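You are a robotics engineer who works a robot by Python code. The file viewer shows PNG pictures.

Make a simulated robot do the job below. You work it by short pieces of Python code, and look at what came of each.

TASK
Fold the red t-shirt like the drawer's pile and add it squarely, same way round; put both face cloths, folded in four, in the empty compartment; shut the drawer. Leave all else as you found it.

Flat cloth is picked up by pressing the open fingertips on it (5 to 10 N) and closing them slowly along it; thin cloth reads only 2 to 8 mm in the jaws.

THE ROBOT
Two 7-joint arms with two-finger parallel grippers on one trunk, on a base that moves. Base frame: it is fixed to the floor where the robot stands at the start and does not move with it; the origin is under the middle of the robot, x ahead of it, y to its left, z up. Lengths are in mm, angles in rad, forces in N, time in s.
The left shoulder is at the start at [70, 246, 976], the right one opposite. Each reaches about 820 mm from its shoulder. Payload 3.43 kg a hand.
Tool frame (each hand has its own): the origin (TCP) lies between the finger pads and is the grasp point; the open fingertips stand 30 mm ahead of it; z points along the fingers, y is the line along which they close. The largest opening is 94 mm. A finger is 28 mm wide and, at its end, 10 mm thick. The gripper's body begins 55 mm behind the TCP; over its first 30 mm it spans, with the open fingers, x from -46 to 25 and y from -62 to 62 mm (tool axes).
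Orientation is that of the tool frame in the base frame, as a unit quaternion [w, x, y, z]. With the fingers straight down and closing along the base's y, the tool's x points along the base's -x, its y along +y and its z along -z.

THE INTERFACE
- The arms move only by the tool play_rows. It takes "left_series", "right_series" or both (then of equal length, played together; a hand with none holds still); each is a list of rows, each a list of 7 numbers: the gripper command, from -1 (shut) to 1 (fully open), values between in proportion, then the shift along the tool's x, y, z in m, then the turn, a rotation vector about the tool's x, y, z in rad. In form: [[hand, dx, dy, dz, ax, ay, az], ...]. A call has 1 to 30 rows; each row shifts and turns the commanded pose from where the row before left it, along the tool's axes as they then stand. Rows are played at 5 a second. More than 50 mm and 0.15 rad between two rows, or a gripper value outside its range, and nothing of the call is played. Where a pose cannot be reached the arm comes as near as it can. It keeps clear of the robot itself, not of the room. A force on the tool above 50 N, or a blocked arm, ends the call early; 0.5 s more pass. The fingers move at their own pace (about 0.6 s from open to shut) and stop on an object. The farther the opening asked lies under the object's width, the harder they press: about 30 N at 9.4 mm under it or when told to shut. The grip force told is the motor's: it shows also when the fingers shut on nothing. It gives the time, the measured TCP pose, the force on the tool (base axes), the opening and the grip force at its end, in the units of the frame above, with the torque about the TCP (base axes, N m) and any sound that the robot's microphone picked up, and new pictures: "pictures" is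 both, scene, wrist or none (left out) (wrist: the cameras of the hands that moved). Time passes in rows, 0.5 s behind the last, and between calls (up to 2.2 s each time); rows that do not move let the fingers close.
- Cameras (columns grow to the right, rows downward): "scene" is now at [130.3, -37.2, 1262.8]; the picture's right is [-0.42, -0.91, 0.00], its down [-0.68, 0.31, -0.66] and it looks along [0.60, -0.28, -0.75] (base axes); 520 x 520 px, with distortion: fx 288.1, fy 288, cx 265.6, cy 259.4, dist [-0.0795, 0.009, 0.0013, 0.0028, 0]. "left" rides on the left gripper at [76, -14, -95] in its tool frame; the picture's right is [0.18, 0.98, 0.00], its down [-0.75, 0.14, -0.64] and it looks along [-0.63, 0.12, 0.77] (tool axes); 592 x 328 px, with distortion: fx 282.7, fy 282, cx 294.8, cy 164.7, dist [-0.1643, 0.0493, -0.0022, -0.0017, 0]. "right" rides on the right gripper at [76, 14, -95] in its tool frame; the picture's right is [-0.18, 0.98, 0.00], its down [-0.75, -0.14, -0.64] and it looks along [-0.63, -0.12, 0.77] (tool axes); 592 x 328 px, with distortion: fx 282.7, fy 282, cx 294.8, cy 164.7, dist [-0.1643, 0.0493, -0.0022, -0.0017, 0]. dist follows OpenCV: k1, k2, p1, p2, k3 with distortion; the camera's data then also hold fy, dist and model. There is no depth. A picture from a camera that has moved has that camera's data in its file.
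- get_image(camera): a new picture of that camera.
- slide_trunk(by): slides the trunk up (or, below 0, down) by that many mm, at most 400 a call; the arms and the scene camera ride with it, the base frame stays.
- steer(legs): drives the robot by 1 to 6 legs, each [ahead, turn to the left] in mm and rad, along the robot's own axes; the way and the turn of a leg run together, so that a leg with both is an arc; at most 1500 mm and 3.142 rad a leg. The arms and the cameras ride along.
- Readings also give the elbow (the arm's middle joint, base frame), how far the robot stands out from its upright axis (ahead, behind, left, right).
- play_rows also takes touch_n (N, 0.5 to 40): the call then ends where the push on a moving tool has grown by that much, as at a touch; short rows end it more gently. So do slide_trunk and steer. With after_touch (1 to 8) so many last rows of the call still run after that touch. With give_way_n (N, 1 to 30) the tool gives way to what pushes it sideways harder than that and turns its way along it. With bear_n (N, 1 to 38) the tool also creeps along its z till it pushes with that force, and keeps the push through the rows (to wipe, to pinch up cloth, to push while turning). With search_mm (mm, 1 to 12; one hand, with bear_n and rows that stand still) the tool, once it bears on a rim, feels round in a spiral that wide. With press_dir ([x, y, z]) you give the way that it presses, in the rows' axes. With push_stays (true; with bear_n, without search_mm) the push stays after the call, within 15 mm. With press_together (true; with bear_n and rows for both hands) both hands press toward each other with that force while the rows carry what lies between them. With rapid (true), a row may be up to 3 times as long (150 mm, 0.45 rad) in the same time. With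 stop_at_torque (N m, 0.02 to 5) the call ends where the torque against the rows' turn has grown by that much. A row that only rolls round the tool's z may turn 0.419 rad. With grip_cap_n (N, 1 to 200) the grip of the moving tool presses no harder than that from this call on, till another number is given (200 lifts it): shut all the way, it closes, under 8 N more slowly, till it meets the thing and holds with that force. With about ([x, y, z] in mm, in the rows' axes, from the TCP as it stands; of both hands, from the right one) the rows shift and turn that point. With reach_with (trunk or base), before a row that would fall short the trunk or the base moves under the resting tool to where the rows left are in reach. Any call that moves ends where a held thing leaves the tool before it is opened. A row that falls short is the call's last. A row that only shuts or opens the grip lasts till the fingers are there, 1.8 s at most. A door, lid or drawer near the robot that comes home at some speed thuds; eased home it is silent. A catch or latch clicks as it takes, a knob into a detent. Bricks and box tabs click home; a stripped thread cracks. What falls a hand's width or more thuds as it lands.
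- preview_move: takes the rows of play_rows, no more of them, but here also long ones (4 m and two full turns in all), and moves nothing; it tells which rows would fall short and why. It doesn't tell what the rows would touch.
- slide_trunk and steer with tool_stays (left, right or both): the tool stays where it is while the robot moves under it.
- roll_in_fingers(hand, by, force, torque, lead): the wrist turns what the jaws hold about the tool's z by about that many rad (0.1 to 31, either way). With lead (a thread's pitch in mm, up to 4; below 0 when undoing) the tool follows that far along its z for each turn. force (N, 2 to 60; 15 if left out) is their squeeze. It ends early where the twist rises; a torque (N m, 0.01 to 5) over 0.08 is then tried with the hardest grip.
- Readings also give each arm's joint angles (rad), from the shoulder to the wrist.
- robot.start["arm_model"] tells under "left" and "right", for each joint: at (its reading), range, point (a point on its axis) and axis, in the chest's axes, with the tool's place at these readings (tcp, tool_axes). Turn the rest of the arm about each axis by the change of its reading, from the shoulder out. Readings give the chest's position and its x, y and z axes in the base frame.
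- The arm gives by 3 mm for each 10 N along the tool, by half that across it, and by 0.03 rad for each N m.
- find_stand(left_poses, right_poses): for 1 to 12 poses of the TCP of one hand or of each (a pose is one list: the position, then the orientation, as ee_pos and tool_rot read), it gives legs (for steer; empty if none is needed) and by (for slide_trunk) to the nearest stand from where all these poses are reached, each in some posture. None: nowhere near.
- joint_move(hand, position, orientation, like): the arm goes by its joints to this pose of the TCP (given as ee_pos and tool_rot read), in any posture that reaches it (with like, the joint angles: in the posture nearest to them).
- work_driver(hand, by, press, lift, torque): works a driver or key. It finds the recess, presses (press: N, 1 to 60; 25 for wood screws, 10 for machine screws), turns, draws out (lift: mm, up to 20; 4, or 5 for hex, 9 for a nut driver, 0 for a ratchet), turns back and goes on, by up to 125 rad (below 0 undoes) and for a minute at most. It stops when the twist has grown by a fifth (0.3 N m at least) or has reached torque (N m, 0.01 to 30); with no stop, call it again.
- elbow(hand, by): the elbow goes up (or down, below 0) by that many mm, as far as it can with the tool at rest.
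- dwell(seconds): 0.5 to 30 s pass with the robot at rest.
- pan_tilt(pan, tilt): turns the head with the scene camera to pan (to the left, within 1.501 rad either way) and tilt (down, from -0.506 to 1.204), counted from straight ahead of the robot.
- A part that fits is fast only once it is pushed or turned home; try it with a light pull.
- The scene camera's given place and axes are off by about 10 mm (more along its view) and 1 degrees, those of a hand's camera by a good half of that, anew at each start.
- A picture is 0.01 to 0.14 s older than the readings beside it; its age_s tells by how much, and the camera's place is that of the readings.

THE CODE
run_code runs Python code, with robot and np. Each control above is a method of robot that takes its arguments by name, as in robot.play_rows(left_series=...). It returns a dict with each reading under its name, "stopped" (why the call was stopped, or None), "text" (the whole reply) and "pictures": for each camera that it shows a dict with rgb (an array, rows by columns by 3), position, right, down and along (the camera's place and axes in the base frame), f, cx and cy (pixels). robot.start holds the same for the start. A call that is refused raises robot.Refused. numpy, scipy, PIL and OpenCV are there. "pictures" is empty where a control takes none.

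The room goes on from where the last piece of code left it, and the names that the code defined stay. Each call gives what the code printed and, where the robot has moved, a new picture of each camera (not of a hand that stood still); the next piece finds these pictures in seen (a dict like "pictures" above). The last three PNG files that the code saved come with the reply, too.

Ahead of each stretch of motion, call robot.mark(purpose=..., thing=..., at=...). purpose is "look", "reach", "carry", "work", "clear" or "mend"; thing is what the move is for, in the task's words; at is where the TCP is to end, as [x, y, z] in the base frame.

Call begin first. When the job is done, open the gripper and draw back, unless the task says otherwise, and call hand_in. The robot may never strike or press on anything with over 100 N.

Request:
begin()

```text
The code runs in /workdir/runs/start0.
t: 0.0
left_ee_pos: [492.2, 19.2, 844.2]
left_tool_rot: [0.001, 0.0, 1.0, 0.0]
left_contact_force: [0.0, 0.0, 0.0]
left_wrist_torque: [0.0, 0.0, 0.0]
left_finger_gap: 94.0
left_grip_force: 0.1
left_joint angles: [2.522, -0.113, 0.557, 1.58, 0.038, -1.161, 0.995]
left_elbow: [256.0, 198.0, 1194.0]
right_ee_pos: [375.4, -318.3, 853.7]
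right_tool_rot: [0.001, 0.0, 1.0, 0.0]
right_contact_force: [0.0, 0.0, 0.0]
right_wrist_torque: [0.0, 0.0, 0.0]
right_finger_gap: 94.0
right_grip_force: 0.0
right_joint angles: [2.96, -0.279, -0.344, 2.267, 0.7, -0.979, -0.347]
right_elbow: [148.0, -176.0, 1247.0]
trunk travel left (down, up): [-556.0, 284.0]
robot x, y, heading: [5.1, -0.8, -0.001]
stands out: [550.0, 270.0, 310.0, 380.0]
chest position: [0.1, -0.1, 975.5]
chest axes: [[1.0, 0.0, -0.0001], [0.0, 1.0, 0.0001], [0.0001, -0.0001, 1.0]]
head pan, tilt: [-0.433, 0.846]
at 0 s; pictures: scene, right, left
```

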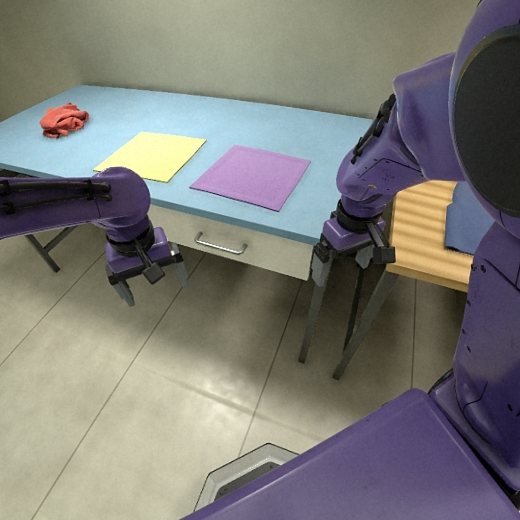

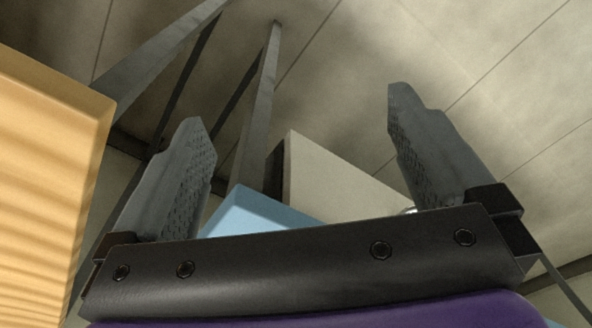

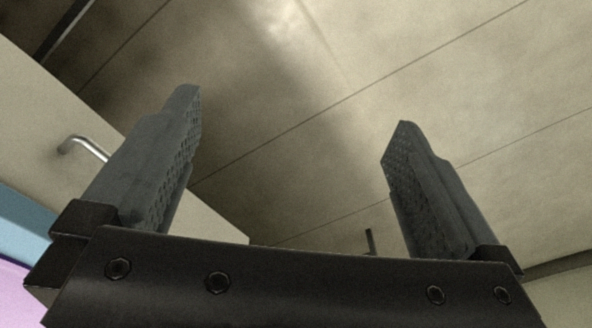

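```python
import cv2, json
from PIL import Image
s=robot.start
print(s.keys())
for k,v in s.items():
    if k not in('pictures','text','arm_model'): print(k,v)
for c,p in s['pictures'].items():
    print(c,{k:(v if k!='rgb' else v.shape) for k,v in p.items()})
print(s['arm_model'])
im=Image.fromarray(s['pictures']['scene']['rgb']).resize((1300,1300),Image.LANCZOS); im.save('s0.png')
print([m for m in dir(robot) if not m.startswith('_')])
```

```text
dict_keys(['stopped', 'text', 't', 'left_ee_pos', 'left_tool_rot', 'left_contact_force', 'left_wrist_torque', 'left_finger_gap', 'left_grip_force', 'left_joint angles', 'left_elbow', 'right_ee_pos', 'right_tool_rot', 'right_contact_force', 'right_wrist_torque', 'right_finger_gap', 'right_grip_force', 'right_joint angles', 'right_elbow', 'trunk travel left (down, up)', 'robot x, y, heading', 'stands out', 'chest position', 'chest axes', 'head pan, tilt', 'pictures', 'arm_model'])
stopped None
t 0.0
left_ee_pos [492.2, 19.2, 844.2]
left_tool_rot [0.001, 0.0, 1.0, 0.0]
left_contact_force [0.0, 0.0, 0.0]
left_wrist_torque [0.0, 0.0, 0.0]
left_finger_gap 94.0
left_grip_force 0.1
left_joint angles [2.522, -0.113, 0.557, 1.58, 0.038, -1.161, 0.995]
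left_elbow [256.0, 198.0, 1194.0]
right_ee_pos [375.4, -318.3, 853.7]
right_tool_rot [0.001, 0.0, 1.0, 0.0]
right_contact_force [0.0, 0.0, 0.0]
right_wrist_torque [0.0, 0.0, 0.0]
right_finger_gap 94.0
right_grip_force 0.0
right_joint angles [2.96, -0.279, -0.344, 2.267, 0.7, -0.979, -0.347]
right_elbow [148.0, -176.0, 1247.0]
trunk travel left (down, up) [-556.0, 284.0]
robot x, y, heading [5.1, -0.8, -0.001]
stands out [550.0, 270.0, 310.0, 380.0]
chest position [0.1, -0.1, 975.5]
chest axes [[1.0, 0.0, -0.0001], [0.0, 1.0, 0.0001], [0.0001, -0.0001, 1.0]]
head pan, tilt [-0.433, 0.846]
scene {'position': array([ 130.3,  -37.2, 1262.8]), 'right': array([-0.4201, -0.9075,  0.    ]), 'down': array([-0.68  ,  0.3148, -0.6622]), 'along': array([ 0.6009, -0.2782, -0.7494]), 'f': 288.1, 'cx': 265.6, 'cy': 259.4, 'fy': 288.0, 'dist': array([-0.0795,  0.009 ,  0.0013,  0.0028,  0.    ]), 'model': 'radial', 'age_s': 0.091, 'rgb': (520, 520, 3)}
right {'position': array([ 298.5, -304. ,  948.8]), 'right': array([ 1.843e-01,  9.828e-01, -1.000e-04]), 'down': array([ 0.7525, -0.1411,  0.6433]), 'along': array([ 0.6322, -0.1187, -0.7657]), 'f': 282.7, 'cx': 294.8, 'cy': 164.7, 'fy': 282.0, 'dist': array([-0.1643,  0.0493, -0.0022, -0.0017,  0.    ]), 'model': 'radial', 'age_s': 0.064, 'rgb': (328, 592, 3)}
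left {'position': array([416.7,   4.5, 940.3]), 'right': array([-1.841e-01,  9.829e-01, -2.000e-04]), 'down': array([0.7525, 0.1412, 0.6433]), 'along': array([ 0.6324,  0.1183, -0.7655]), 'f': 282.7, 'cx': 294.8, 'cy': 164.7, 'fy': 282.0, 'dist': array([-0.1643,  0.0493, -0.0022, -0.0017,  0.    ]), 'model': 'radial', 'age_s': 0.089, 'rgb': (328, 592, 3)}
{'left': {'at': [2.52235, -0.11345, 0.55659, 1.579, 0.03857, -1.16082, 0.99484], 'range': [[-1.15192, 2.96706], [-0.40143, 2.56563], [-2.56563, 2.56563], [0.03491, 2.51327], [-2.86234, 2.86234], [-2.86234, 2.86234], [-3.00197, 3.00197]], 'point': [[69.9, 177.1, 0.1], [69.9, 246.4, 0.1], [120.0, 236.5, 70.3], [256.3, 198.0, 218.3], [343.3, 138.5, 183.5], [491.6, 19.3, 58.9], [491.7, 19.3, 3.9]], 'axis': [[0.0, -1.0, 0.0001], [-0.8144, 0.0, 0.5802], [-0.5765, 0.1131, -0.8092], [0.486, 0.8436, -0.2283], [-0.652, 0.524, 0.548], [-0.7273, -0.4718, 0.4985], [-0.002, -0.0004, 1.0]], 'slides': [False, False, False, False, False, False, False], 'tcp': [492.0, 19.4, -131.1], 'tool_axes': [[-1.0, 0.0001, -0.002], [0.0001, 1.0, 0.0004], [0.002, 0.0004, -1.0]]}, 'right': {'at': [2.95938, -0.27838, -0.34348, 2.26648, 0.69953, -0.97983, -0.34662], 'range': [[-1.15192, 2.96706], [-0.40143, 2.56563], [-2.56563, 2.56563], [0.03491, 2.51327], [-2.86234, 2.86234], [-2.86234, 2.86234], [-3.00197, 3.00197]], 'point': [[69.9, -177.0, 0.1], [69.9, -246.2, 0.1], [85.0, -222.3, 82.2], [148.3, -176.2, 271.5], [235.7, -221.6, 220.1], [374.9, -318.2, 68.4], [374.9, -318.2, 13.4]], 'axis': [[0.0, -1.0, 0.0001], [0.9835, 0.0, -0.1811], [0.1741, 0.2749, 0.9456], [0.2843, 0.9053, -0.3156], [0.612, -0.4247, -0.6671], [-0.2937, -0.8142, -0.5008], [0.0016, 0.0002, -1.0]], 'slides': [False, False, False, False, False, False, False], 'tcp': [375.2, -318.1,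 -121.6], 'tool_axes': [[-1.0, 0.0004, -0.0016], [0.0004, 1.0, 0.0002], [0.0016, 0.0002, -1.0]]}}
['Refused', 'start']
at 0 s; pictures: s0.png
```

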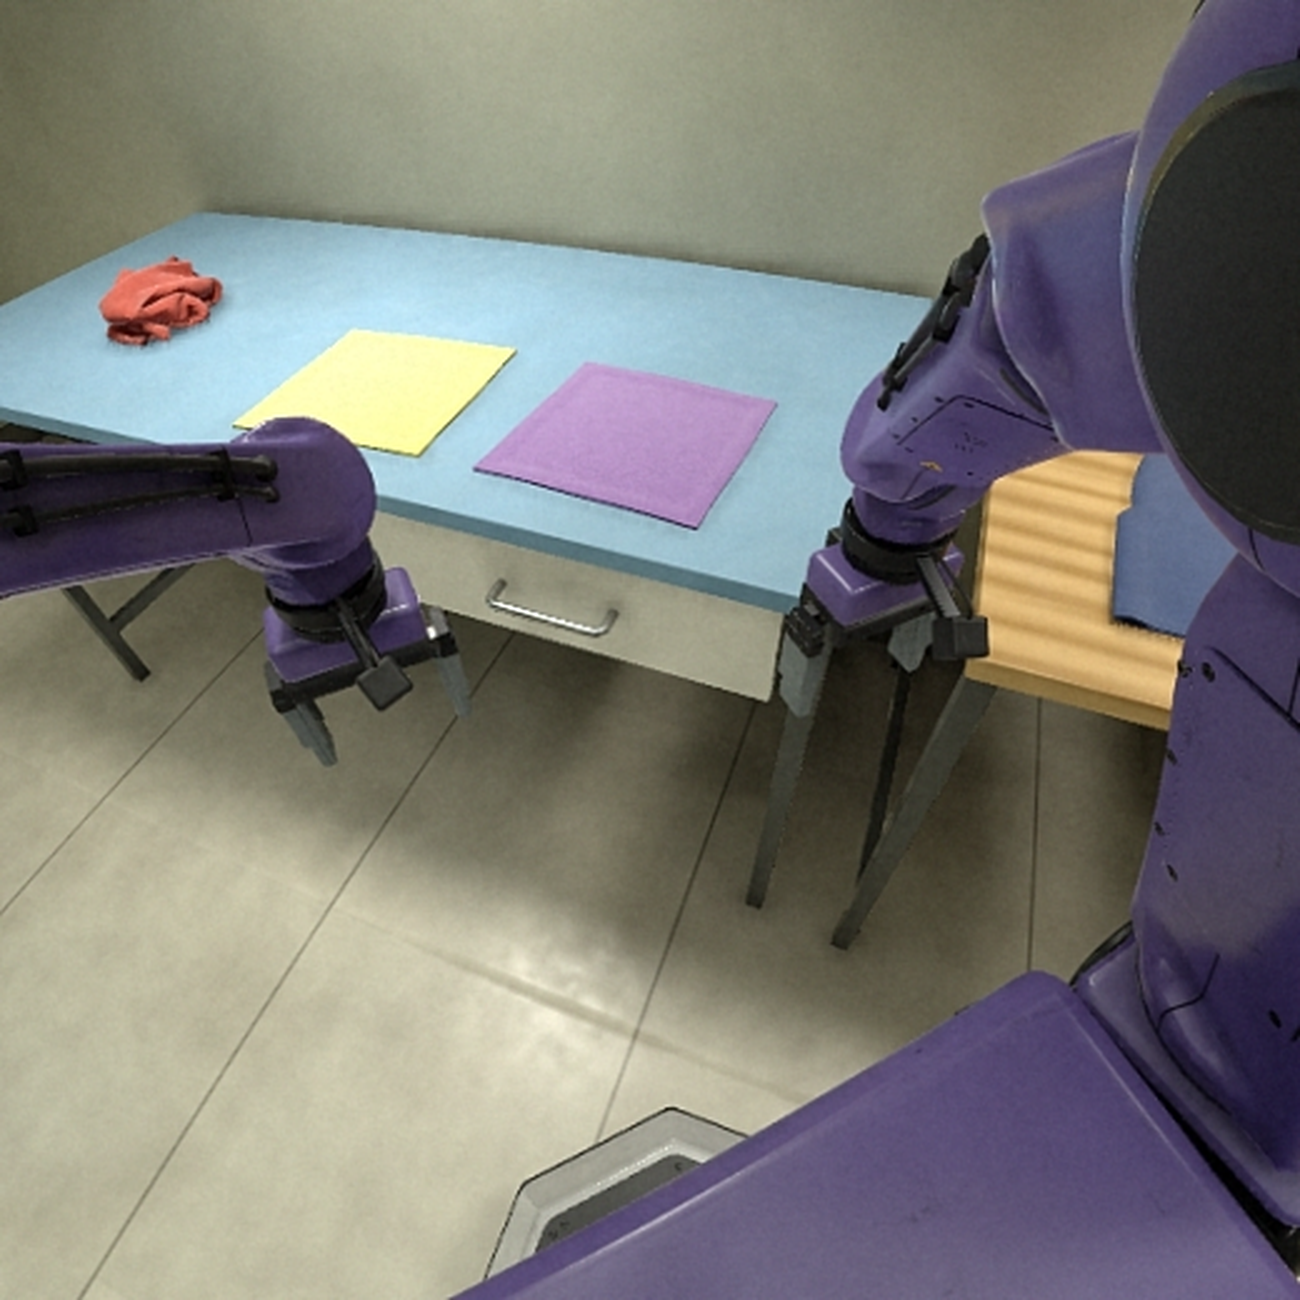

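```python
from scipy.spatial.transform import Rotation as Rot
def K(p): return np.array([[p['f'],0,p['cx']],[0,p.get('fy',p['f']),p['cy']],[0,0,1.]])
def Rc(p): return np.array([p['right'],p['down'],p['along']],float).T
def ray(p,uv):
    uv=np.array(uv,float).reshape(-1,1,2)
    n=cv2.undistortPointsIter(uv,K(p),np.array(p['dist'],float),None,None,(3,100,1e-9)).reshape(-1,2)
    d=np.c_[n,np.ones(len(n))]@Rc(p).T
    return d/np.linalg.norm(d,axis=1,keepdims=True)
def onz(p,uv,z):
    d=ray(p,uv); o=np.array(p['position'],float)
    r=o+d*((z-o[2])/d[:,2])[:,None]
    return r[0] if np.ndim(uv)==1 else r
def proj(p,X):
    X=np.array(X,float); Y=(X.reshape(-1,3)-p['position'])@Rc(p)
    uv,_=cv2.projectPoints(Y.reshape(-1,1,3),np.zeros(3),np.zeros(3),K(p),np.array(p['dist'],float))
    uv=uv.reshape(-1,2)
    return uv[0] if X.ndim==1 else uv
def tri(obs):
    A=np.zeros((3,3));b=np.zeros(3)
    for p,uv in obs:
        d=ray(p,uv)[0];M=np.eye(3)-np.outer(d,d);A+=M;b+=M@p['position']
    X=np.linalg.solve(A,b)
    return X,[np.round(proj(p,X)-uv,1) for p,uv in obs]
def show(p,name,scale=2.5,box=None):
    im=Image.fromarray(p['rgb'] if isinstance(p,dict) else p)
    if box: im=im.crop(box)
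    im=im.resize((int(im.width*scale),int(im.height*scale)),Image.BICUBIC); im.save(name)
np.set_printoptions(precision=1,suppress=True,linewidth=160)
P0=robot.start['pictures']
robot.mark(purpose='look',thing='table and red t-shirt',at=[492,19,844])
r=robot.pan_tilt(pan=0.15,tilt=0.6)
print(r['text'])
P1=r['pictures']['scene']; show(P1,'a.png')
```

```text
t: 1.4
left_ee_pos: [492.2, 19.2, 844.2]
left_tool_rot: [0.001, 0.0, 1.0, 0.0]
left_contact_force: [0.0, -0.2, 0.0]
left_wrist_torque: [0.02, 0.0, 0.0]
left_finger_gap: 94.0
left_grip_force: 0.1
left_joint angles: [2.522, -0.113, 0.557, 1.58, 0.038, -1.161, 0.995]
left_elbow: [256.0, 198.0, 1194.0]
right_ee_pos: [375.4, -318.3, 853.7]
right_tool_rot: [0.001, 0.0, 1.0, 0.0]
right_contact_force: [0.1, 0.0, 0.0]
right_wrist_torque: [0.0, 0.02, 0.01]
right_finger_gap: 94.0
right_grip_force: 0.1
right_joint angles: [2.96, -0.279, -0.344, 2.267, 0.7, -0.979, -0.347]
right_elbow: [148.0, -176.0, 1247.0]
trunk travel left (down, up): [-556.0, 284.0]
robot x, y, heading: [5.1, -0.8, -0.001]
stands out: [550.0, 270.0, 310.0, 380.0]
chest position: [0.1, -0.1, 975.5]
chest axes: [[1.0, 0.0, -0.0001], [0.0, 1.0, 0.0001], [0.0001, -0.0001, 1.0]]
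head pan, tilt: [0.152, 0.6]
at 1 s; pictures: scene, a.png
```

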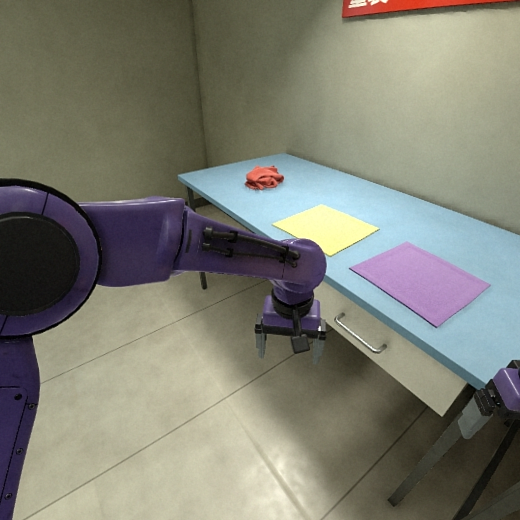

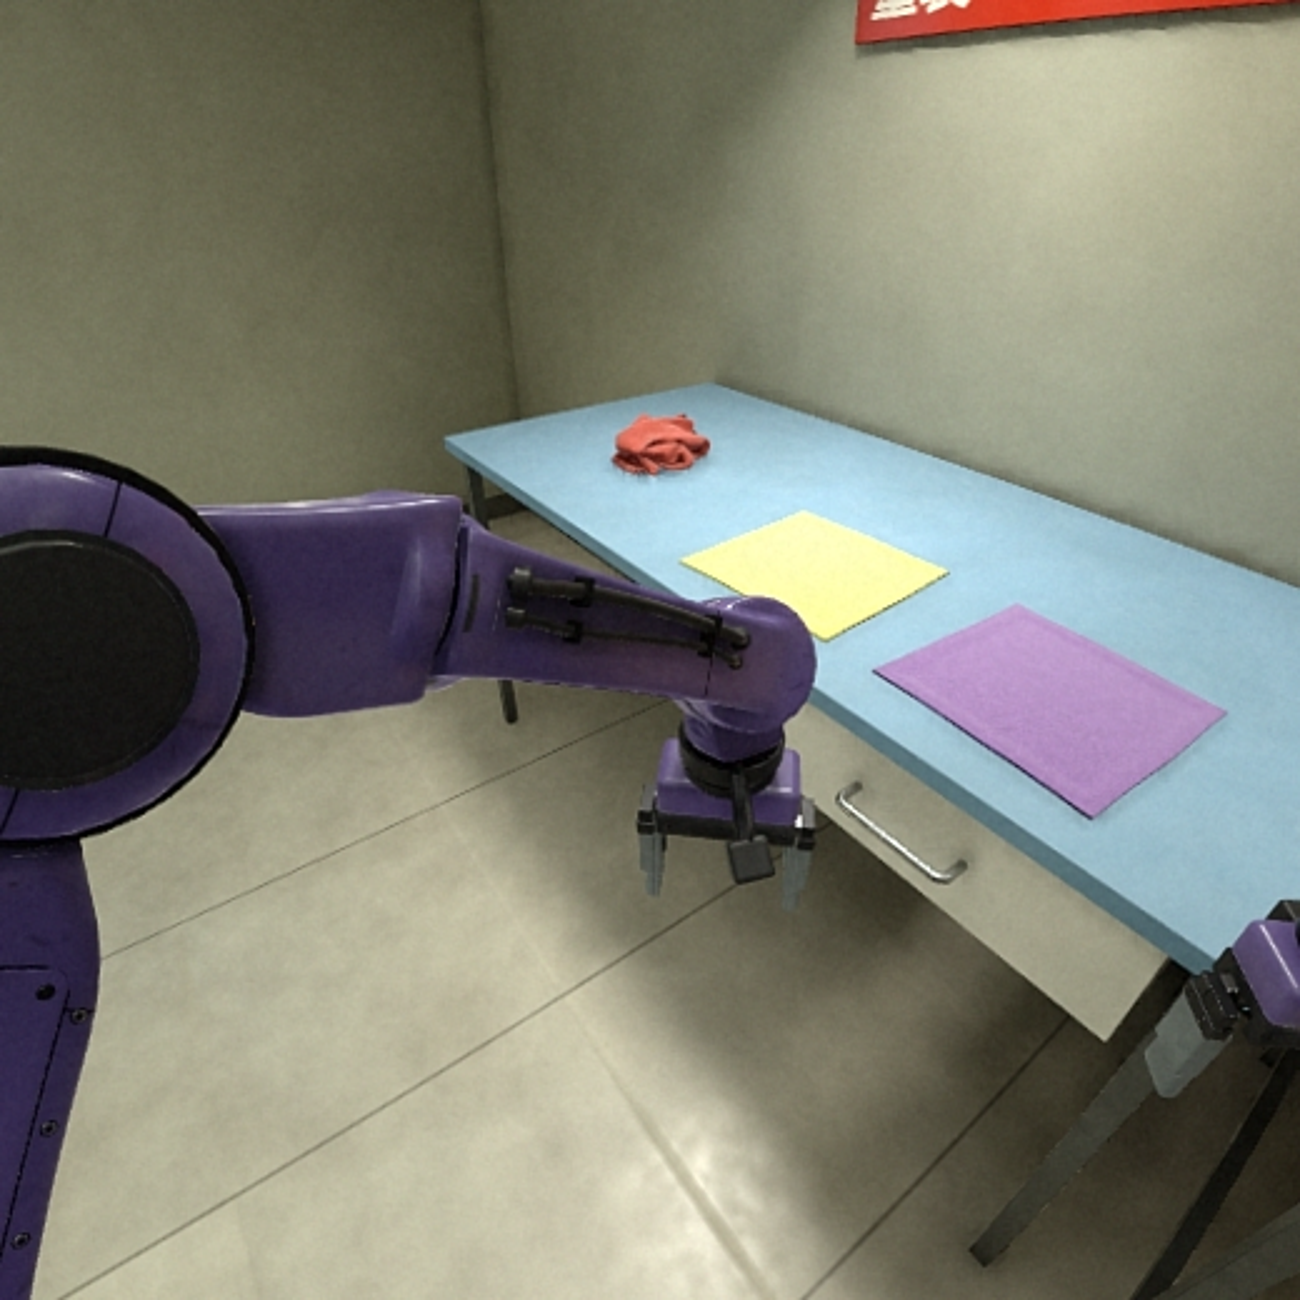

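```python
S=P0['scene'];Rr=P0['right'];L=P0['left']
def u(x,y,s=2.5): return np.array([(x+.5)/s-.5,(y+.5)/s-.5])
print('drawer BR',tri([(S,u(770,701)),(P1,u(1106,1040)),(Rr,(291,127))]))
print('wood corner',tri([(S,u(965,660)),(Rr,(114,101))]))
print('handle R',tri([(S,u(612,613)),(P1,u(962,865)),(L,(63,150))]))
print('handle L',tri([(S,u(500,585)),(P1,u(858,786)),(L,(63,150))]))
print('table corner',tri([(P1,u(1215,965)),(Rr,(239,184))]))
for z in (700,720,740,760):
    print(z,'corner',onz(Rr,(239,184),z),'edge',onz(S,[u(0,406),u(380,497),u(795,597)],z).tolist())
print(onz(S,[u(756,908),u(842,948)],0),onz(Rr,(277,20),0))
show(Rr,'a.png',2);show(L,'b.png',2)
```

```text
drawer BR (array([ 529.5, -352.2,  605.1]), [array([-0.6,  2.1]), array([1.4, 4.7]), array([ 0.5, 10.2])])
wood corner (array([ 293.8, -294.7,  962.4]), [array([-1. ,  0.6]), array([28. , -8.2])])
handle R (array([ 623.9, -202.8,  731.1]), [array([-1.1,  0.7]), array([1.8, 2.8]), array([0.3, 6.6])])
handle L (array([520.8, -76.6, 889.9]), [array([-4. ,  8.8]), array([ 4. , 16.1]), array([-26.7, 103.7])])
table corner (array([ 587.8, -449.6,  649.1]), [array([-2.8,  6.1]), array([-2.8, 10.3])])
700 corner [ 521.9 -415.6  700. ] edge [[1561.91255672427, 550.6720960952845, 700.0], [981.5061784339321, -18.498853577366507, 700.0], [591.2402260245367, -410.8072486046997, 700.0]]
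720 corner [ 503.9 -406.7  720. ] edge [[1511.037910074509, 529.7811189774706, 720.0], [951.2572026544747, -19.163428787836782, 720.0], [574.8599763434943, -397.53051624490223, 720.0]]
740 corner [ 485.9 -397.7  740. ] edge [[1460.1632634247483, 508.8901418596567, 740.0], [921.0082268750173, -19.828003998307054, 740.0], [558.4797266624516, -384.2537838851048, 740.0]]
760 corner [ 468.  -388.7  760. ] edge [[1409.2886167749873, 487.9991647418428, 760.0], [890.7592510955599, -20.49257920877733, 760.0], [542.0994769814092, -370.97705152530733, 760.0]]
[[ 513.9 -394.2    0. ]
 [ 387.6 -493.9    0. ]] [ 485.  -395.8    0. ]
at 1 s; pictures: a.png, b.png
```

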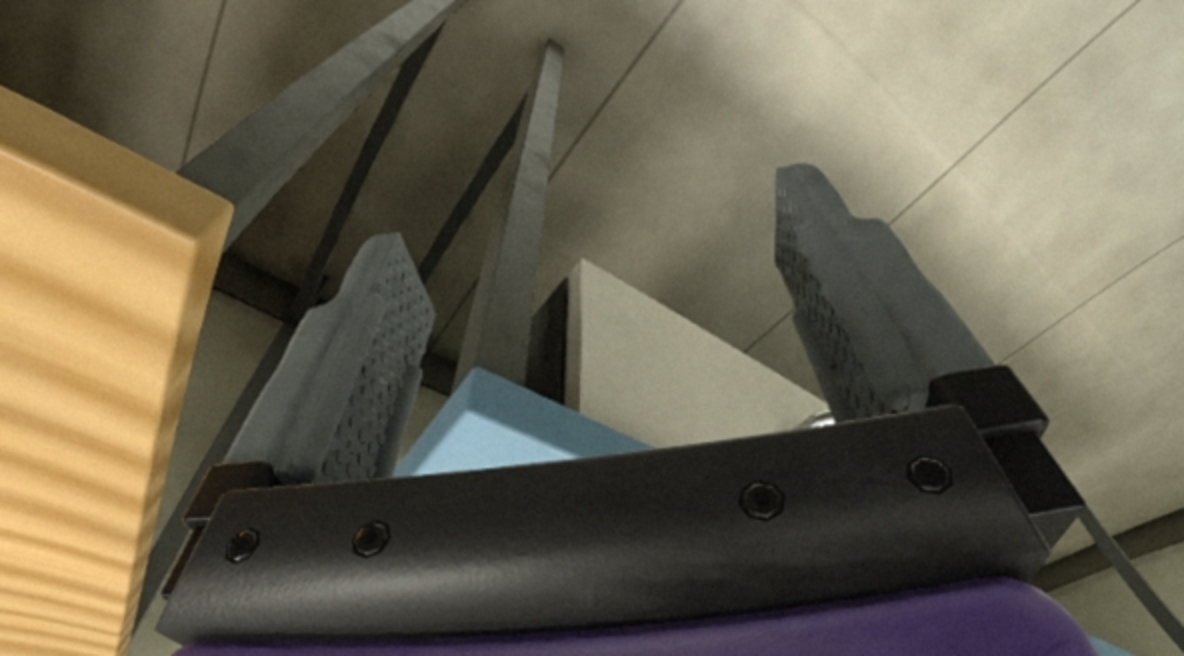

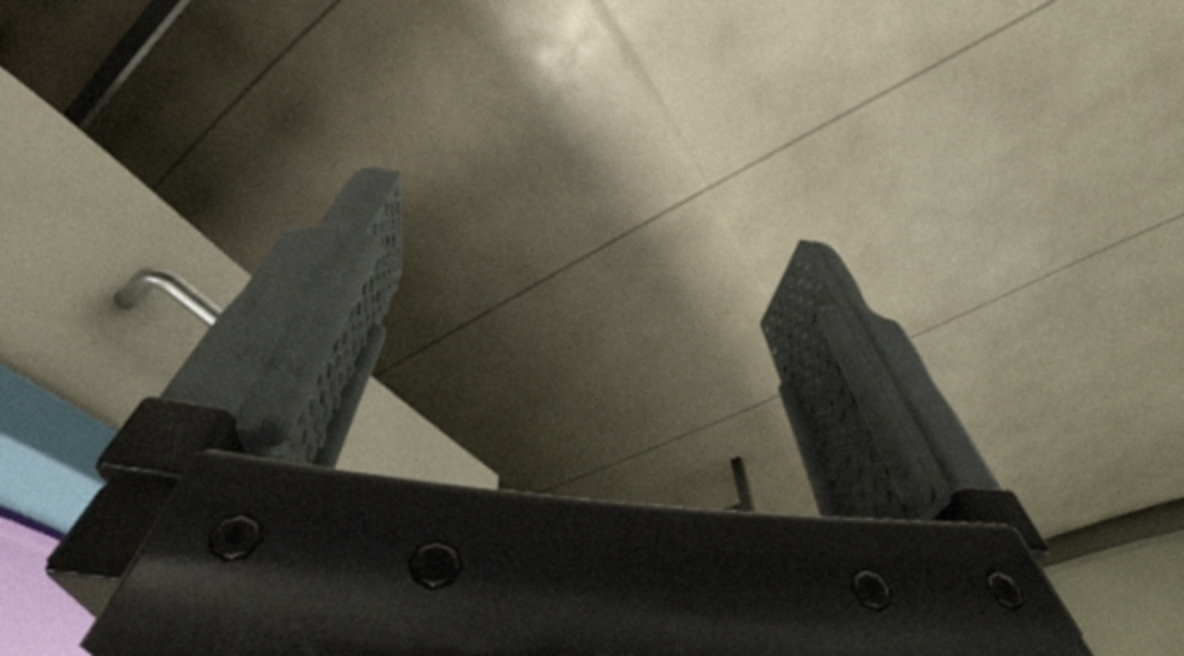

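```python
robot.mark(purpose='reach',thing='drawer',at=[375,-318,1030])
r=robot.slide_trunk(by=180)
print(r['text'])
r=robot.get_image(camera='scene'); P2=r['pictures']['scene']; show(P2,'a.png')
L2=robot.get_image(camera='left')['pictures']['left']; R2=robot.get_image(camera='right')['pictures']['right']
show(L2,'b.png',2);show(R2,'c.png',2)
```

```text
t: 4.2
left_ee_pos: [492.6, 19.3, 1023.5]
left_tool_rot: [0.001, 0.0, 1.0, 0.001]
left_contact_force: [-0.1, 0.3, -0.3]
left_wrist_torque: [-0.03, -0.01, -0.01]
left_finger_gap: 94.0
left_grip_force: 0.1
left_joint angles: [2.52, -0.113, 0.557, 1.578, 0.038, -1.161, 0.995]
left_elbow: [257.0, 198.0, 1373.0]
right_ee_pos: [375.4, -318.0, 1033.4]
right_tool_rot: [0.001, 0.0, 1.0, 0.0]
right_contact_force: [0.0, -0.1, -0.1]
right_wrist_torque: [0.01, -0.01, -0.02]
right_finger_gap: 94.0
right_grip_force: 0.1
right_joint angles: [2.958, -0.278, -0.342, 2.267, 0.7, -0.979, -0.346]
right_elbow: [148.0, -176.0, 1427.0]
trunk travel left (down, up): [-736.0, 104.0]
robot x, y, heading: [5.1, -0.8, -0.001]
stands out: [550.0, 270.0, 310.0, 380.0]
chest position: [0.2, 0.0, 1155.4]
chest axes: [[1.0, 0.0, -0.0002], [0.0, 1.0, 0.0], [0.0002, 0.0, 1.0]]
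head pan, tilt: [0.152, 0.6]
at 4 s; pictures: scene, right, left, a.png, b.png, c.png
```

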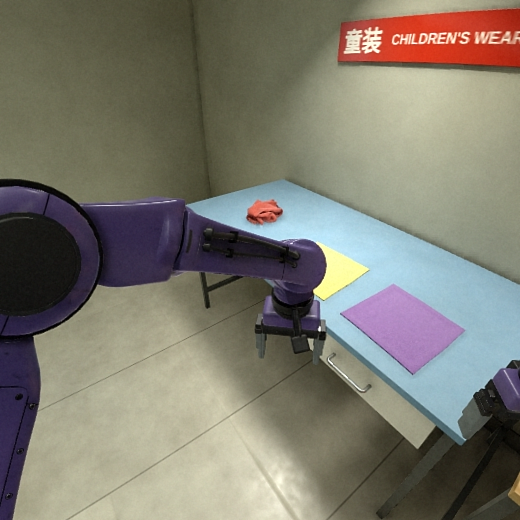

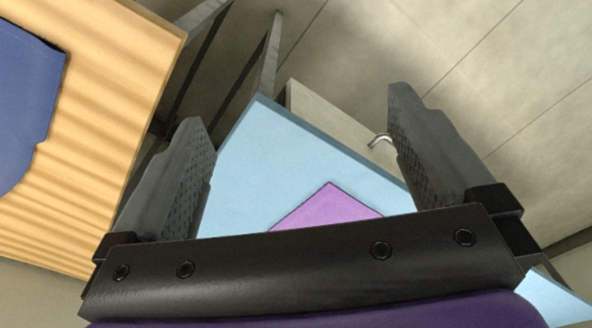

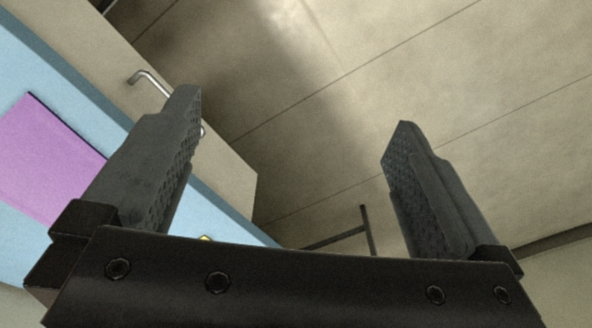

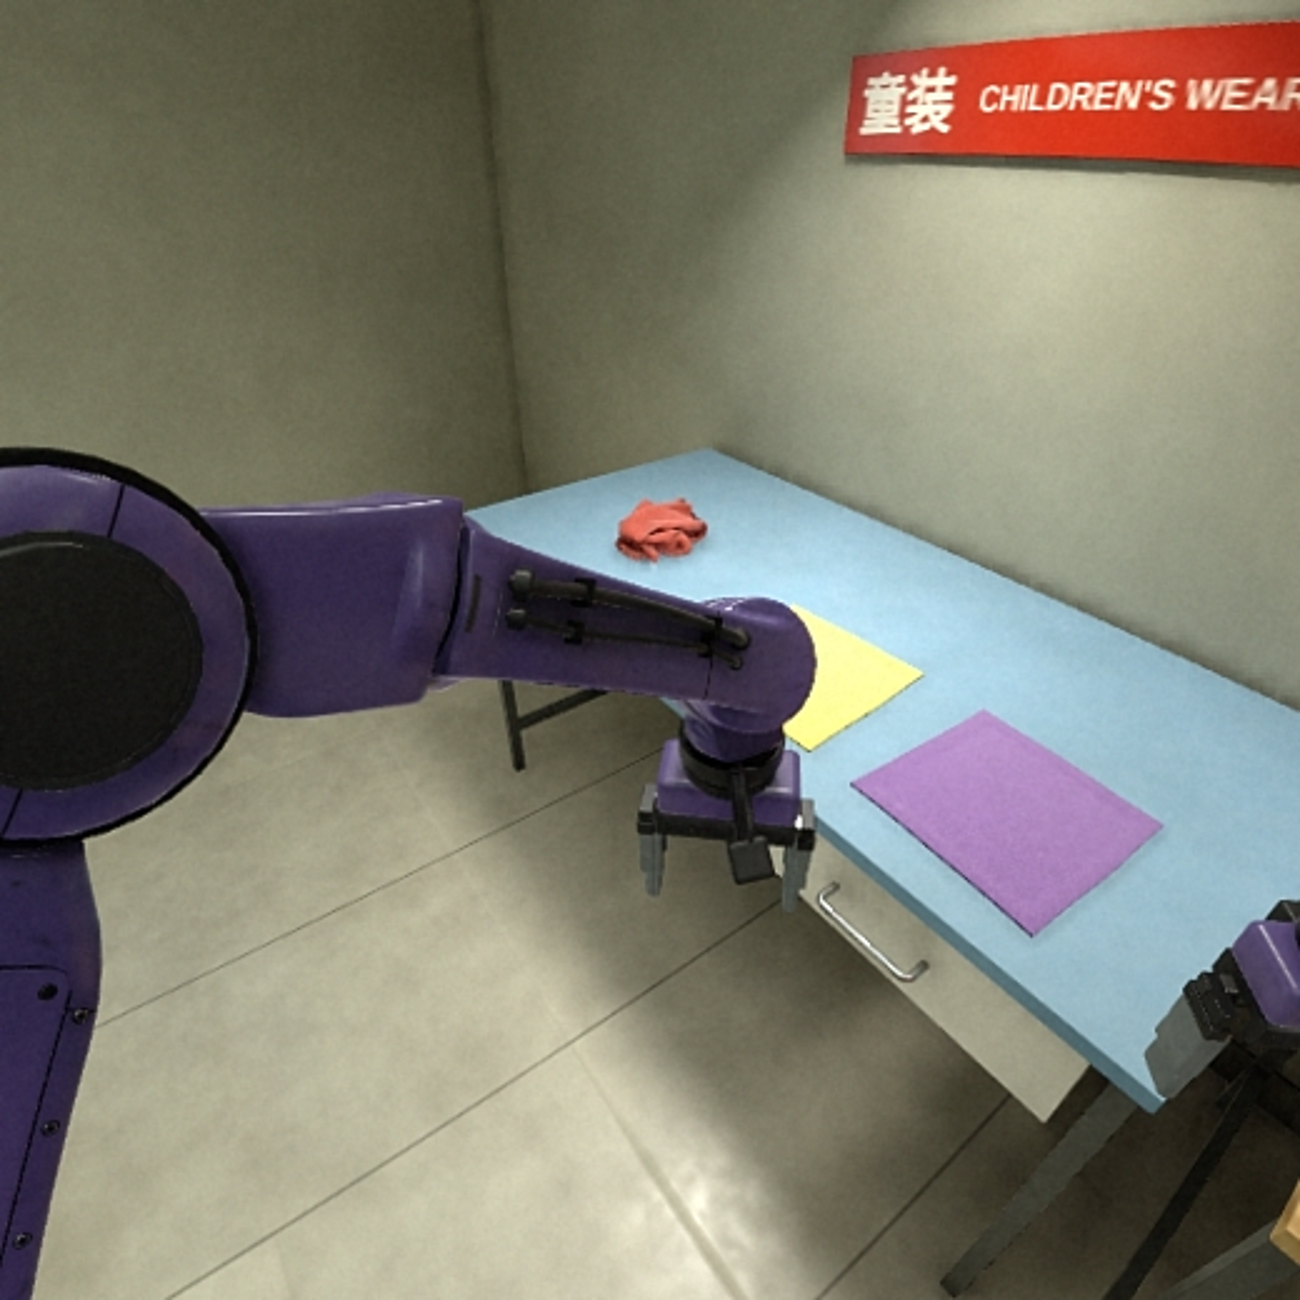

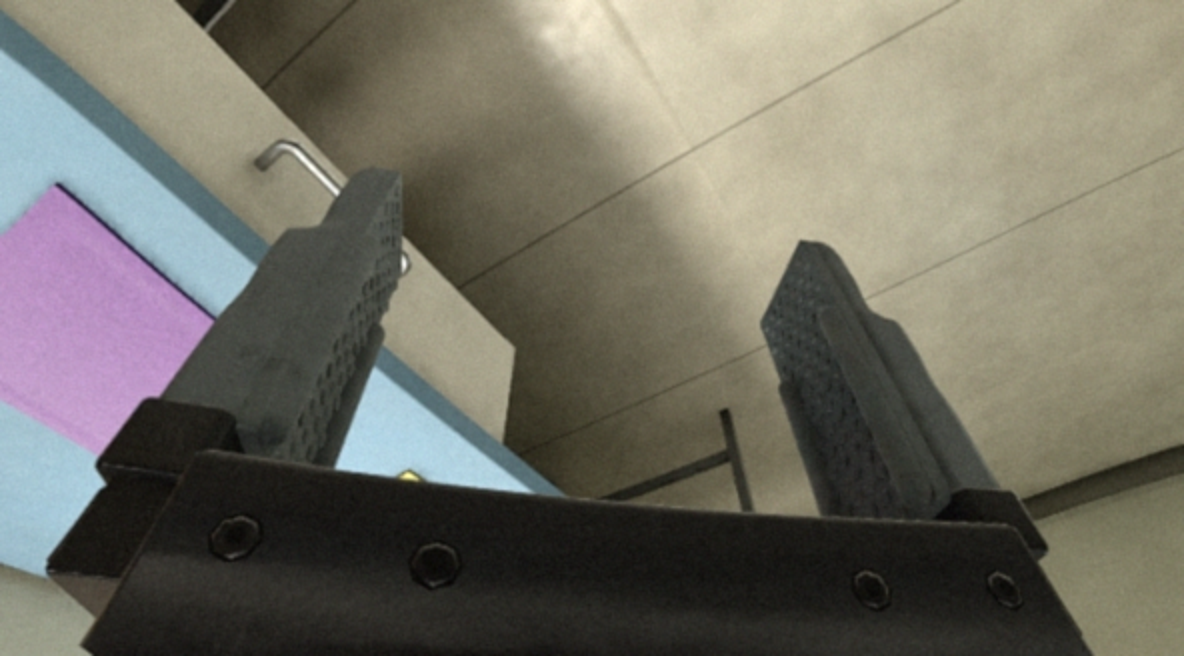

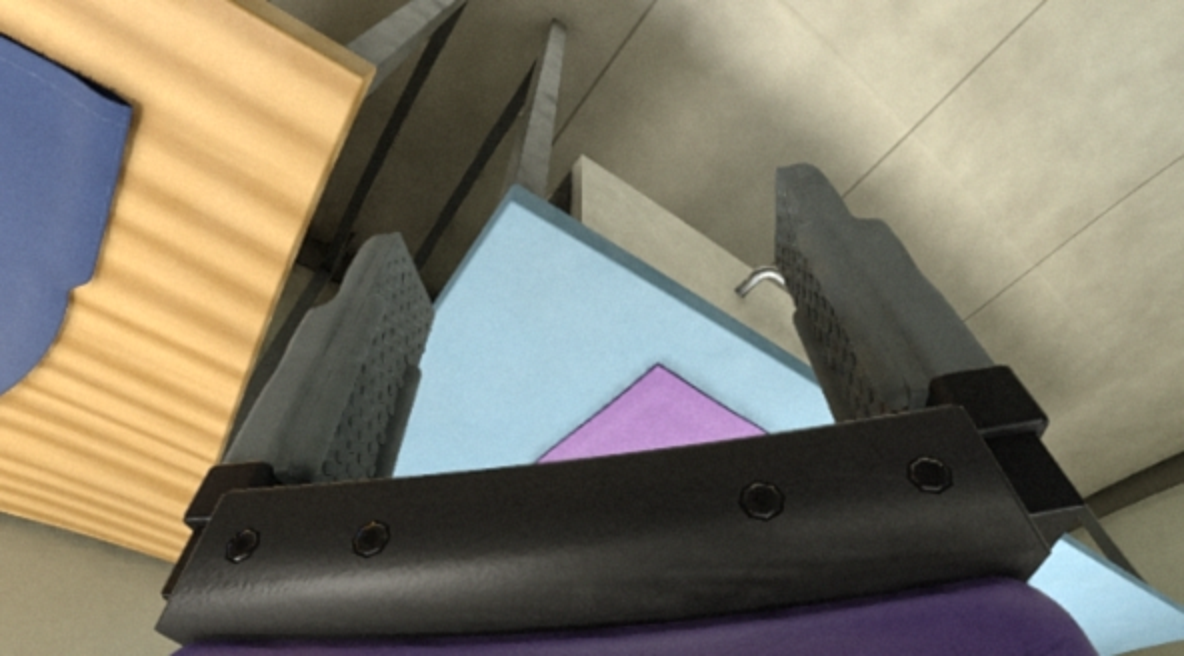

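```python
from scipy.optimize import least_squares
CAL={c:np.zeros(6) for c in('scene','left','right')}
def fix(p,cam,cal=None):
    c=(CAL if cal is None else cal)[cam]; R=Rc(p); q=dict(p)
    R2_=R@Rot.from_rotvec(c[:3]).as_matrix()
    q['position']=np.array(p['position'])+R@c[3:]; q['right'],q['down'],q['along']=R2_.T
    return q
V={'S':(S,'scene',2.5),'P1':(P1,'scene',2.5),'P2':(P2,'scene',2.5),'L':(L,'left',2),'L2':(L2,'left',2),'R':(Rr,'right',2),'R2':(R2,'right',2)}
OB={'PNR':dict(S=(697,528),P1=(1092,819),P2=(1033,936),L2=(56,183),R2=(658,364)),
'PNL':dict(S=(474,469),P1=(873,671),P2=(851,785)),
'PFL':dict(S=(586,362),P1=(1018,603),P2=(985,710)),
'PFR':dict(S=(777,402),P1=(1228,713),P2=(1163,825)),
'YNR':dict(S=(419,456),P1=(828,641),P2=(809,751),L2=(409,470)),
'YFR':dict(S=(517,349),P1=(949,573),P2=(924,674)),
'YFL':dict(S=(351,330),P1=(804,511)),'YNL':dict(S=(233,426),P1=(681,561)),
'TFL':dict(S=(200,212),P1=(712,382),P2=(708,448)),'TNL':dict(P1=(444,437)),
'DBR':dict(S=(770,701),P1=(1106,1040),P2=(1045,1121),R=(582,259),R2=(582,155)),
'DBL':dict(L=(498,474),L2=(515,346)),
'HR':dict(S=(612,613),P1=(962,865),P2=(923,966),L=(124,299),L2=(262,163),R2=(742,291)),
'HL':dict(S=(500,585),P1=(858,786),P2=(833,887)),
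'TNR':dict(R=(473,408),R2=(512,203)),'TNRb':dict(R=(478,367),R2=(514,184),P2=(1153,1113)),
'legL':dict(S=(141,680),P1=(512,722),P2=(519,769),L=(738,458),L2=(725,409)),
'legR':dict(S=(756,908),P1=(982,1263),P2=(952,1295),R=(553,42),R2=(558,20)),
'WC':dict(S=(965,660),R=(196,240),R2=(362,80),P2=(1272,1240))}
ZC={**{k:('t',3) for k in['PNR','PNL','PFL','PFR','YNR','YFR','YFL','YNL']},'TFL':('t',0),'TNL':('t',0),'TNR':('t',0),'legL':('a',0),'legR':('a',0)}
def pj(p,X):
    Y=(X-p['position'])@Rc(p); x,y=Y[0]/Y[2],Y[1]/Y[2]; k1,k2,p1,p2,_=p['dist']; r2=x*x+y*y; f=1+k1*r2+k2*r2*r2
    return np.array([p['f']*(x*f+2*p1*x*y+p2*(r2+2*x*x))+p['cx'],p['fy']*(y*f+p1*(r2+2*y*y)+2*p2*x*y)+p['cy']])
def BA(V,OB,ZC,zt0=760,ztsig=1e3,verbose=True):
    names=list(OB); X0=[]
    for n in names:
        ob=[(V[v][0],u(*uv,V[v][2])) for v,uv in OB[n].items()]
        if n in ZC: X0.append(onz(ob[0][0],ob[0][1],ZC[n][1]+(zt0 if ZC[n][0]=='t' else 0)))
        else: X0.append(tri(ob)[0])
    def un(x): return {c:x[6*i:6*i+6] for i,c in enumerate(('scene','left','right'))},x[18],x[19:].reshape(-1,3)
    def res(x,det=False):
        cal,zt,X=un(x); F={v:fix(V[v][0],V[v][1],cal) for v in V}; r=[];d={}
        for n,Xn in zip(names,X):
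            for v,uv in OB[n].items():
                e=pj(F[v],Xn)-u(*uv,V[v][2]); r+=list(e/0.6); d.setdefault(n,{})[v]=e.round(1).tolist()
            if n in ZC: r.append((Xn[2]-ZC[n][1]-(zt if ZC[n][0]=='t' else 0))/(1 if ZC[n][0]=='t' else 5))
        for c,k in(('scene',1),('left',.55),('right',.55)):
            r+=list(cal[c][:3]/(0.012*k))+list(cal[c][3:]/(np.array([6,6,10])*k))
        r.append((zt-zt0)/ztsig)
        return d if det else np.array(r)
    o=least_squares(res,np.r_[np.zeros(18),zt0,np.ravel(X0)],loss='soft_l1',x_scale='jac')
    cal,zt,X=un(o.x); d=res(o.x,True)
    if verbose:
        for c in cal: print(c,np.degrees(cal[c][:3]).round(2).tolist(),cal[c][3:])
        print('zt',zt)
        for n,Xn in zip(names,X): print(n,Xn,d[n])
    return cal,zt,dict(zip(names,X))
CAL,ZT,PT=BA(V,OB,ZC)
e=PT['TNL']-PT['TNR']; print(np.degrees(np.arctan2(e[1],e[0])),np.linalg.norm(e))
```

```text
scene [-0.26, 0.36, 0.51] [  2.    5.6 -11.4]
left [-0.15, 0.6, 0.07] [-2.6 -1.4 10.5]
right [-0.16, 0.01, 0.73] [1.6 3.4 1.6]
zt 797.1388016905147
PNR [ 621.2 -307.9  800.7] {'S': [-0.3, 0.3], 'P1': [0.0, -0.1], 'P2': [0.1, -0.0], 'L2': [0.1, 0.0], 'R2': [-0.3, -0.1]}
PNL [ 824.2 -130.6  800.2] {'S': [-0.3, 0.2], 'P1': [0.3, 0.3], 'P2': [0.0, -0.4]}
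PFL [1004.5 -337.1  800.2] {'S': [0.3, -0.1], 'P1': [-0.2, 0.5], 'P2': [-0.1, -0.3]}
PFR [ 799.6 -513.8  800.2] {'S': [0.2, 0.1], 'P1': [-0.4, -0.2], 'P2': [0.3, 0.0]}
YNR [880.6 -79.2 800.1] {'S': [-0.5, 0.0], 'P1': [-0.7, -0.0], 'P2': [0.4, -0.0], 'L2': [-0.4, -0.1]}
YFR [1082.1 -261.4  800.2] {'S': [-0.2, 0.4], 'P1': [0.1, -0.3], 'P2': [0.2, -0.0]}
YFL [1267.5  -58.6  800.2] {'S': [0.2, -0.0], 'P1': [-0.2, -0.0]}
YNL [1062.2  121.   800.1] {'S': [0.1, -0.1], 'P1': [-0.1, 0.1]}
TFL [2090.5  165.6  797.1] {'S': [-0.3, -0.0], 'P1': [-0.2, 0.2], 'P2': [0.7, -0.0]}
TNL [1576.9  700.9  797.1] {'P1': [-0.0, -0.0]}
DBR [ 509.5 -347.   624.3] {'S': [-0.8, -0.2], 'P1': [0.1, 0.4], 'P2': [-0.0, 0.6], 'R': [-0.1, 0.1], 'R2': [0.1, 0.2]}
DBL [868.4   4.6 621.2] {'L': [0.0, 0.0], 'L2': [-0.1, -0.0]}
HR [ 639.3 -217.7  700.9] {'S': [0.2, 0.1], 'P1': [-0.1, 0.0], 'P2': [0.4, -0.5], 'L': [0.2, -0.1], 'L2': [-0.4, 0.0], 'R2': [0.3, -0.1]}
HL [ 735.4 -118.6  703.4] {'S': [-0.1, -0.3], 'P1': [-0.7, 0.3], 'P2': [0.7, 0.0]}
TNR [ 461.5 -382.1  796.4] {'R': [-0.4, 0.4], 'R2': [1.0, -0.5]}
TNRb [ 459.5 -382.9  773.7] {'R': [-0.7, 0.1], 'R2': [0.7, 0.2], 'P2': [-0.8, 0.5]}
legL [1574.4  649.1   -0.4] {'S': [0.7, -0.5], 'P1': [-0.4, 0.1], 'P2': [0.0, 0.2], 'L': [-0.0, -0.0], 'L2': [0.6, 0.2]}
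legR [ 492.7 -392.5    3.2] {'S': [0.4, 0.1], 'P1': [-0.5, -0.1], 'P2': [-0.7, -0.2], 'R': [-0.2, -0.2], 'R2': [-0.6, 0.3]}
WC [ 364.6 -447.   797.4] {'S': [3.6, -0.0], 'R': [0.2, -0.1], 'R2': [0.2, -0.2], 'P2': [5.2, -3.7]}
44.151595086991705 1554.6737658881575
at 4 s; pictures: none, as the robot has not moved
```

```python
TH=np.radians(44.15-90); TO=np.array([461.5,-382.1,0]); RT=Rot.from_euler('z',TH).as_matrix()
def toT(X): return (np.array(X,float)-TO)@RT
def toB(X): return np.array(X,float)@RT.T+TO
for n in PT: print(n,toT(PT[n]))
Sf=fix(S,'scene')
for z in (200,300): print('base',z,onz(Sf,[u(745,1135),u(670,1108),u(520,1183),u(485,1280)],z))
print('shirt',toT(onz(Sf,u(160,310),815)),toT(onz(fix(P2,'scene'),u(660,532),815)))
ST=dict(r) if 'left_ee_pos' in r else None
print(r.keys())
def q2R(q): return Rot.from_quat([q[1],q[2],q[3],q[0]]).as_matrix()
def R2q(R):
    q=Rot.from_matrix(R).as_quat(); return [float(q[3]),float(q[0]),float(q[1]),float(q[2])]
AM=robot.start['arm_model']
def fk(h,q,chest=np.zeros(3),CR=np.eye(3),allp=False):
    m=AM[h]; R=np.eye(3); t=np.zeros(3); pts=[]
    for i in range(7):
        p=np.array(m['point'][i]); a=np.array(m['axis'][i]); a=a/np.linalg.norm(a)
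        pts.append(R@p+t)
        Ri=Rot.from_rotvec(a*(q[i]-m['at'][i])).as_matrix()
        t=R@(p-Ri@p)+t; R=R@Ri
    tcp=R@np.array(m['tcp'])+t; TR=R@np.array(m['tool_axes']).T
    if allp: return [CR@x+chest for x in pts+[tcp]]
    return CR@tcp+chest,CR@TR
print(fk('left',[0,0,0,0,0,0,0],allp=True)); print(fk('right',[0,0,0,0,0,0,0],allp=True))
```

```text
PNR [ 58.  166.3 800.7]
PNL [ 72.2 435.4 800.2]
PFL [345.9 421.  800.2]
PFR [330.  150.9 800.2]
YNR [ 74.6 511.7 800.1]
YFR [345.7 529.4 800.2]
YFL [329.3 803.7 800.2]
YNL [ 57.4 781.4 800.1]
TFL [ 741.6 1550.3  797.1]
TNL [  -0.1 1554.7  797.1]
DBR [  8.2  58.8 624.3]
DBL [  5.9 561.3 621.2]
HR [  5.9 242.1 700.9]
HL [  1.7 380.  703.4]
TNR [ -0.1  -0.  796.4]
TNRb [ -0.8  -1.9 773.7]
legL [  35.3 1516.8   -0.4]
legR [29.2 15.1  3.2]
WC [ -21.  -114.7  797.4]
base 200 [[ 182.2 -174.   200. ]
 [ 250.9 -101.8  200. ]
 [ 253.3  102.4  200. ]
 [ 177.4  172.8  200. ]]
base 300 [[ 176.3 -160.9  300. ]
 [ 238.5  -95.4  300. ]
 [ 240.7   89.6  300. ]
 [ 171.9  153.4  300. ]]
shirt [ 280.6 1149.8  815. ] [ 292.5 1162.2  815. ]
dict_keys(['stopped', 'text', 'taken', 'pictures'])
[array([ 69.9, 177.1,   0.1]), array([ 69.9, 246.4,   0.1]), array([ 69.9, 246.3, -86.7]), array([  40.3,  246.3, -289.4]), array([  69.9,  246.3, -396.4]), array([  70. ,  246.2, -623.8]), array([  70. ,  246.2, -678.8]), array([  70.1,  246.2, -813.8])]
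[array([  69.9, -177. ,    0.1]), array([  69.9, -246.2,    0.1]), array([  69.9, -246.2,  -86.7]), array([  40.2, -246.2, -289.4]), array([  69.9, -246.2, -396.5]), array([  69.9, -246.2, -623.9]), array([  69.8, -246.3, -678.9]), array([  69.9, -246.2, -813.9])]
at 4 s; pictures: none, as the robot has not moved
```

```python
ST={}
def upd(r):
    for k,v in r.items():
        if k not in('pictures','text'): ST[k]=v
    return r
upd(robot.start)
ST.update({'left_ee_pos':[492.6,19.3,1023.5],'right_ee_pos':[375.4,-318.0,1033.4],'chest position':[0.2,0,1155.4]})
def poseT(h): return toT(ST[h+'_ee_pos']), RT.T@q2R(ST[h+'_tool_rot'])
def poseB(h): return np.array(ST[h+'_ee_pos'],float), q2R(ST[h+'_tool_rot'])
def rows_from(p0,R0,poses,grips):
    rows=[]
    for (p,R),g in zip(poses,grips):
        rows.append([float(g)]+(R0.T@(p-p0)/1000).tolist()+Rot.from_matrix(R0.T@R).as_rotvec().tolist()); p0,R0=p,R
    return rows
p0,R0=poseB('left')
for z in (700,900):
    poses=[(np.array([400,100,z]),R0)]+[(np.array([x,0,z]),R0) for x in range(380,60,-25)]
    r=robot.preview_move(left_series=rows_from(p0,R0,poses,[1]*len(poses)))
    print(r['text'])
print(r.keys())
```

```text
every row is in reach
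left hand would fall short: row 8, 9, 10, 11, 12, 13, 14 (row 8: the arm would meet the robot's body; short by 8.0 mm and 0.0 rad; no clear posture reaches the last pose from here; it does with the base -200.0 mm ahead and 0.0 to the left; with reach_with the robot looks for a place from which the rows are in reach)
dict_keys(['stopped', 'text', 'left hand would fall short', 'pictures'])
at 4 s; pictures: scene
```

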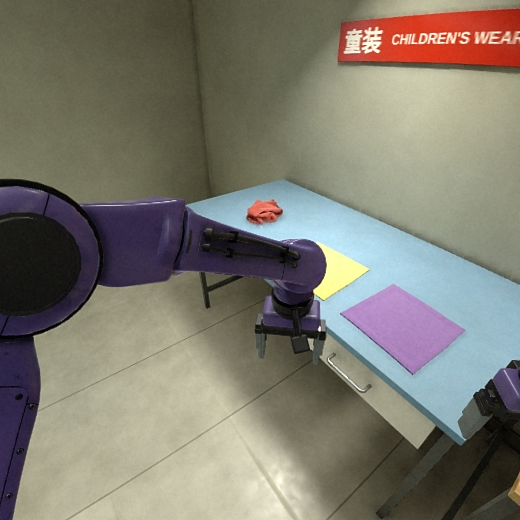

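```python
for z in (600,700,780):
    poses=[(np.array([400,100,z]),R0)]+[(np.array([x,0,z]),R0) for x in range(200,-150,-20)]
    r=robot.preview_move(left_series=rows_from(p0,R0,poses,[1]*len(poses)))
    print(z,r['text'][:260])
# tool orientations in the table frame
def Rdown(yaw=0.,pitch=0.,roll=0.):
    # fingers down, closing along y; pitch>0 leans the fingers toward +x (of the yawed frame); roll>0 leans them toward +y
    return Rot.from_euler('z',yaw).as_matrix()@Rot.from_euler('y',-pitch).as_matrix()@Rot.from_euler('x',roll).as_matrix()@np.diag([-1.,1,-1])
print(Rdown(0,0.5))
```

```text
600 left hand would fall short: row 10, 11, 12, 13, 14, 15, 16, 17, 18, 19 (row 10: the arm would meet the robot's body; short by 10.0 mm and 0.0 rad; no clear posture reaches the last pose from here; it does with the base 100.0 mm ahead and 0.0 to the left and th
700 left hand would fall short: row 10, 11, 12, 13, 14, 15, 16, 17, 18, 19 (row 10: the arm would meet the robot's body; short by 10.0 mm and 0.0 rad; no clear posture reaches the last pose from here; it does with the base 100.0 mm ahead and 0.0 to the left and th
780 left hand would fall short: row 4, 5, 6, 7, 8, 9, 10, 11, 12, 13, 14, 15, 16, 17, 18, 19 (row 4: the arm would meet the robot's body; short by 20.0 mm and 0.0 rad; no clear posture reaches the last pose from here; it does with the base 100.0 mm ahead and 0.0 t
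[[-0.9  0.   0.5]
 [ 0.   1.   0. ]
 [-0.5  0.  -0.9]]
at 4 s; pictures: scene
```

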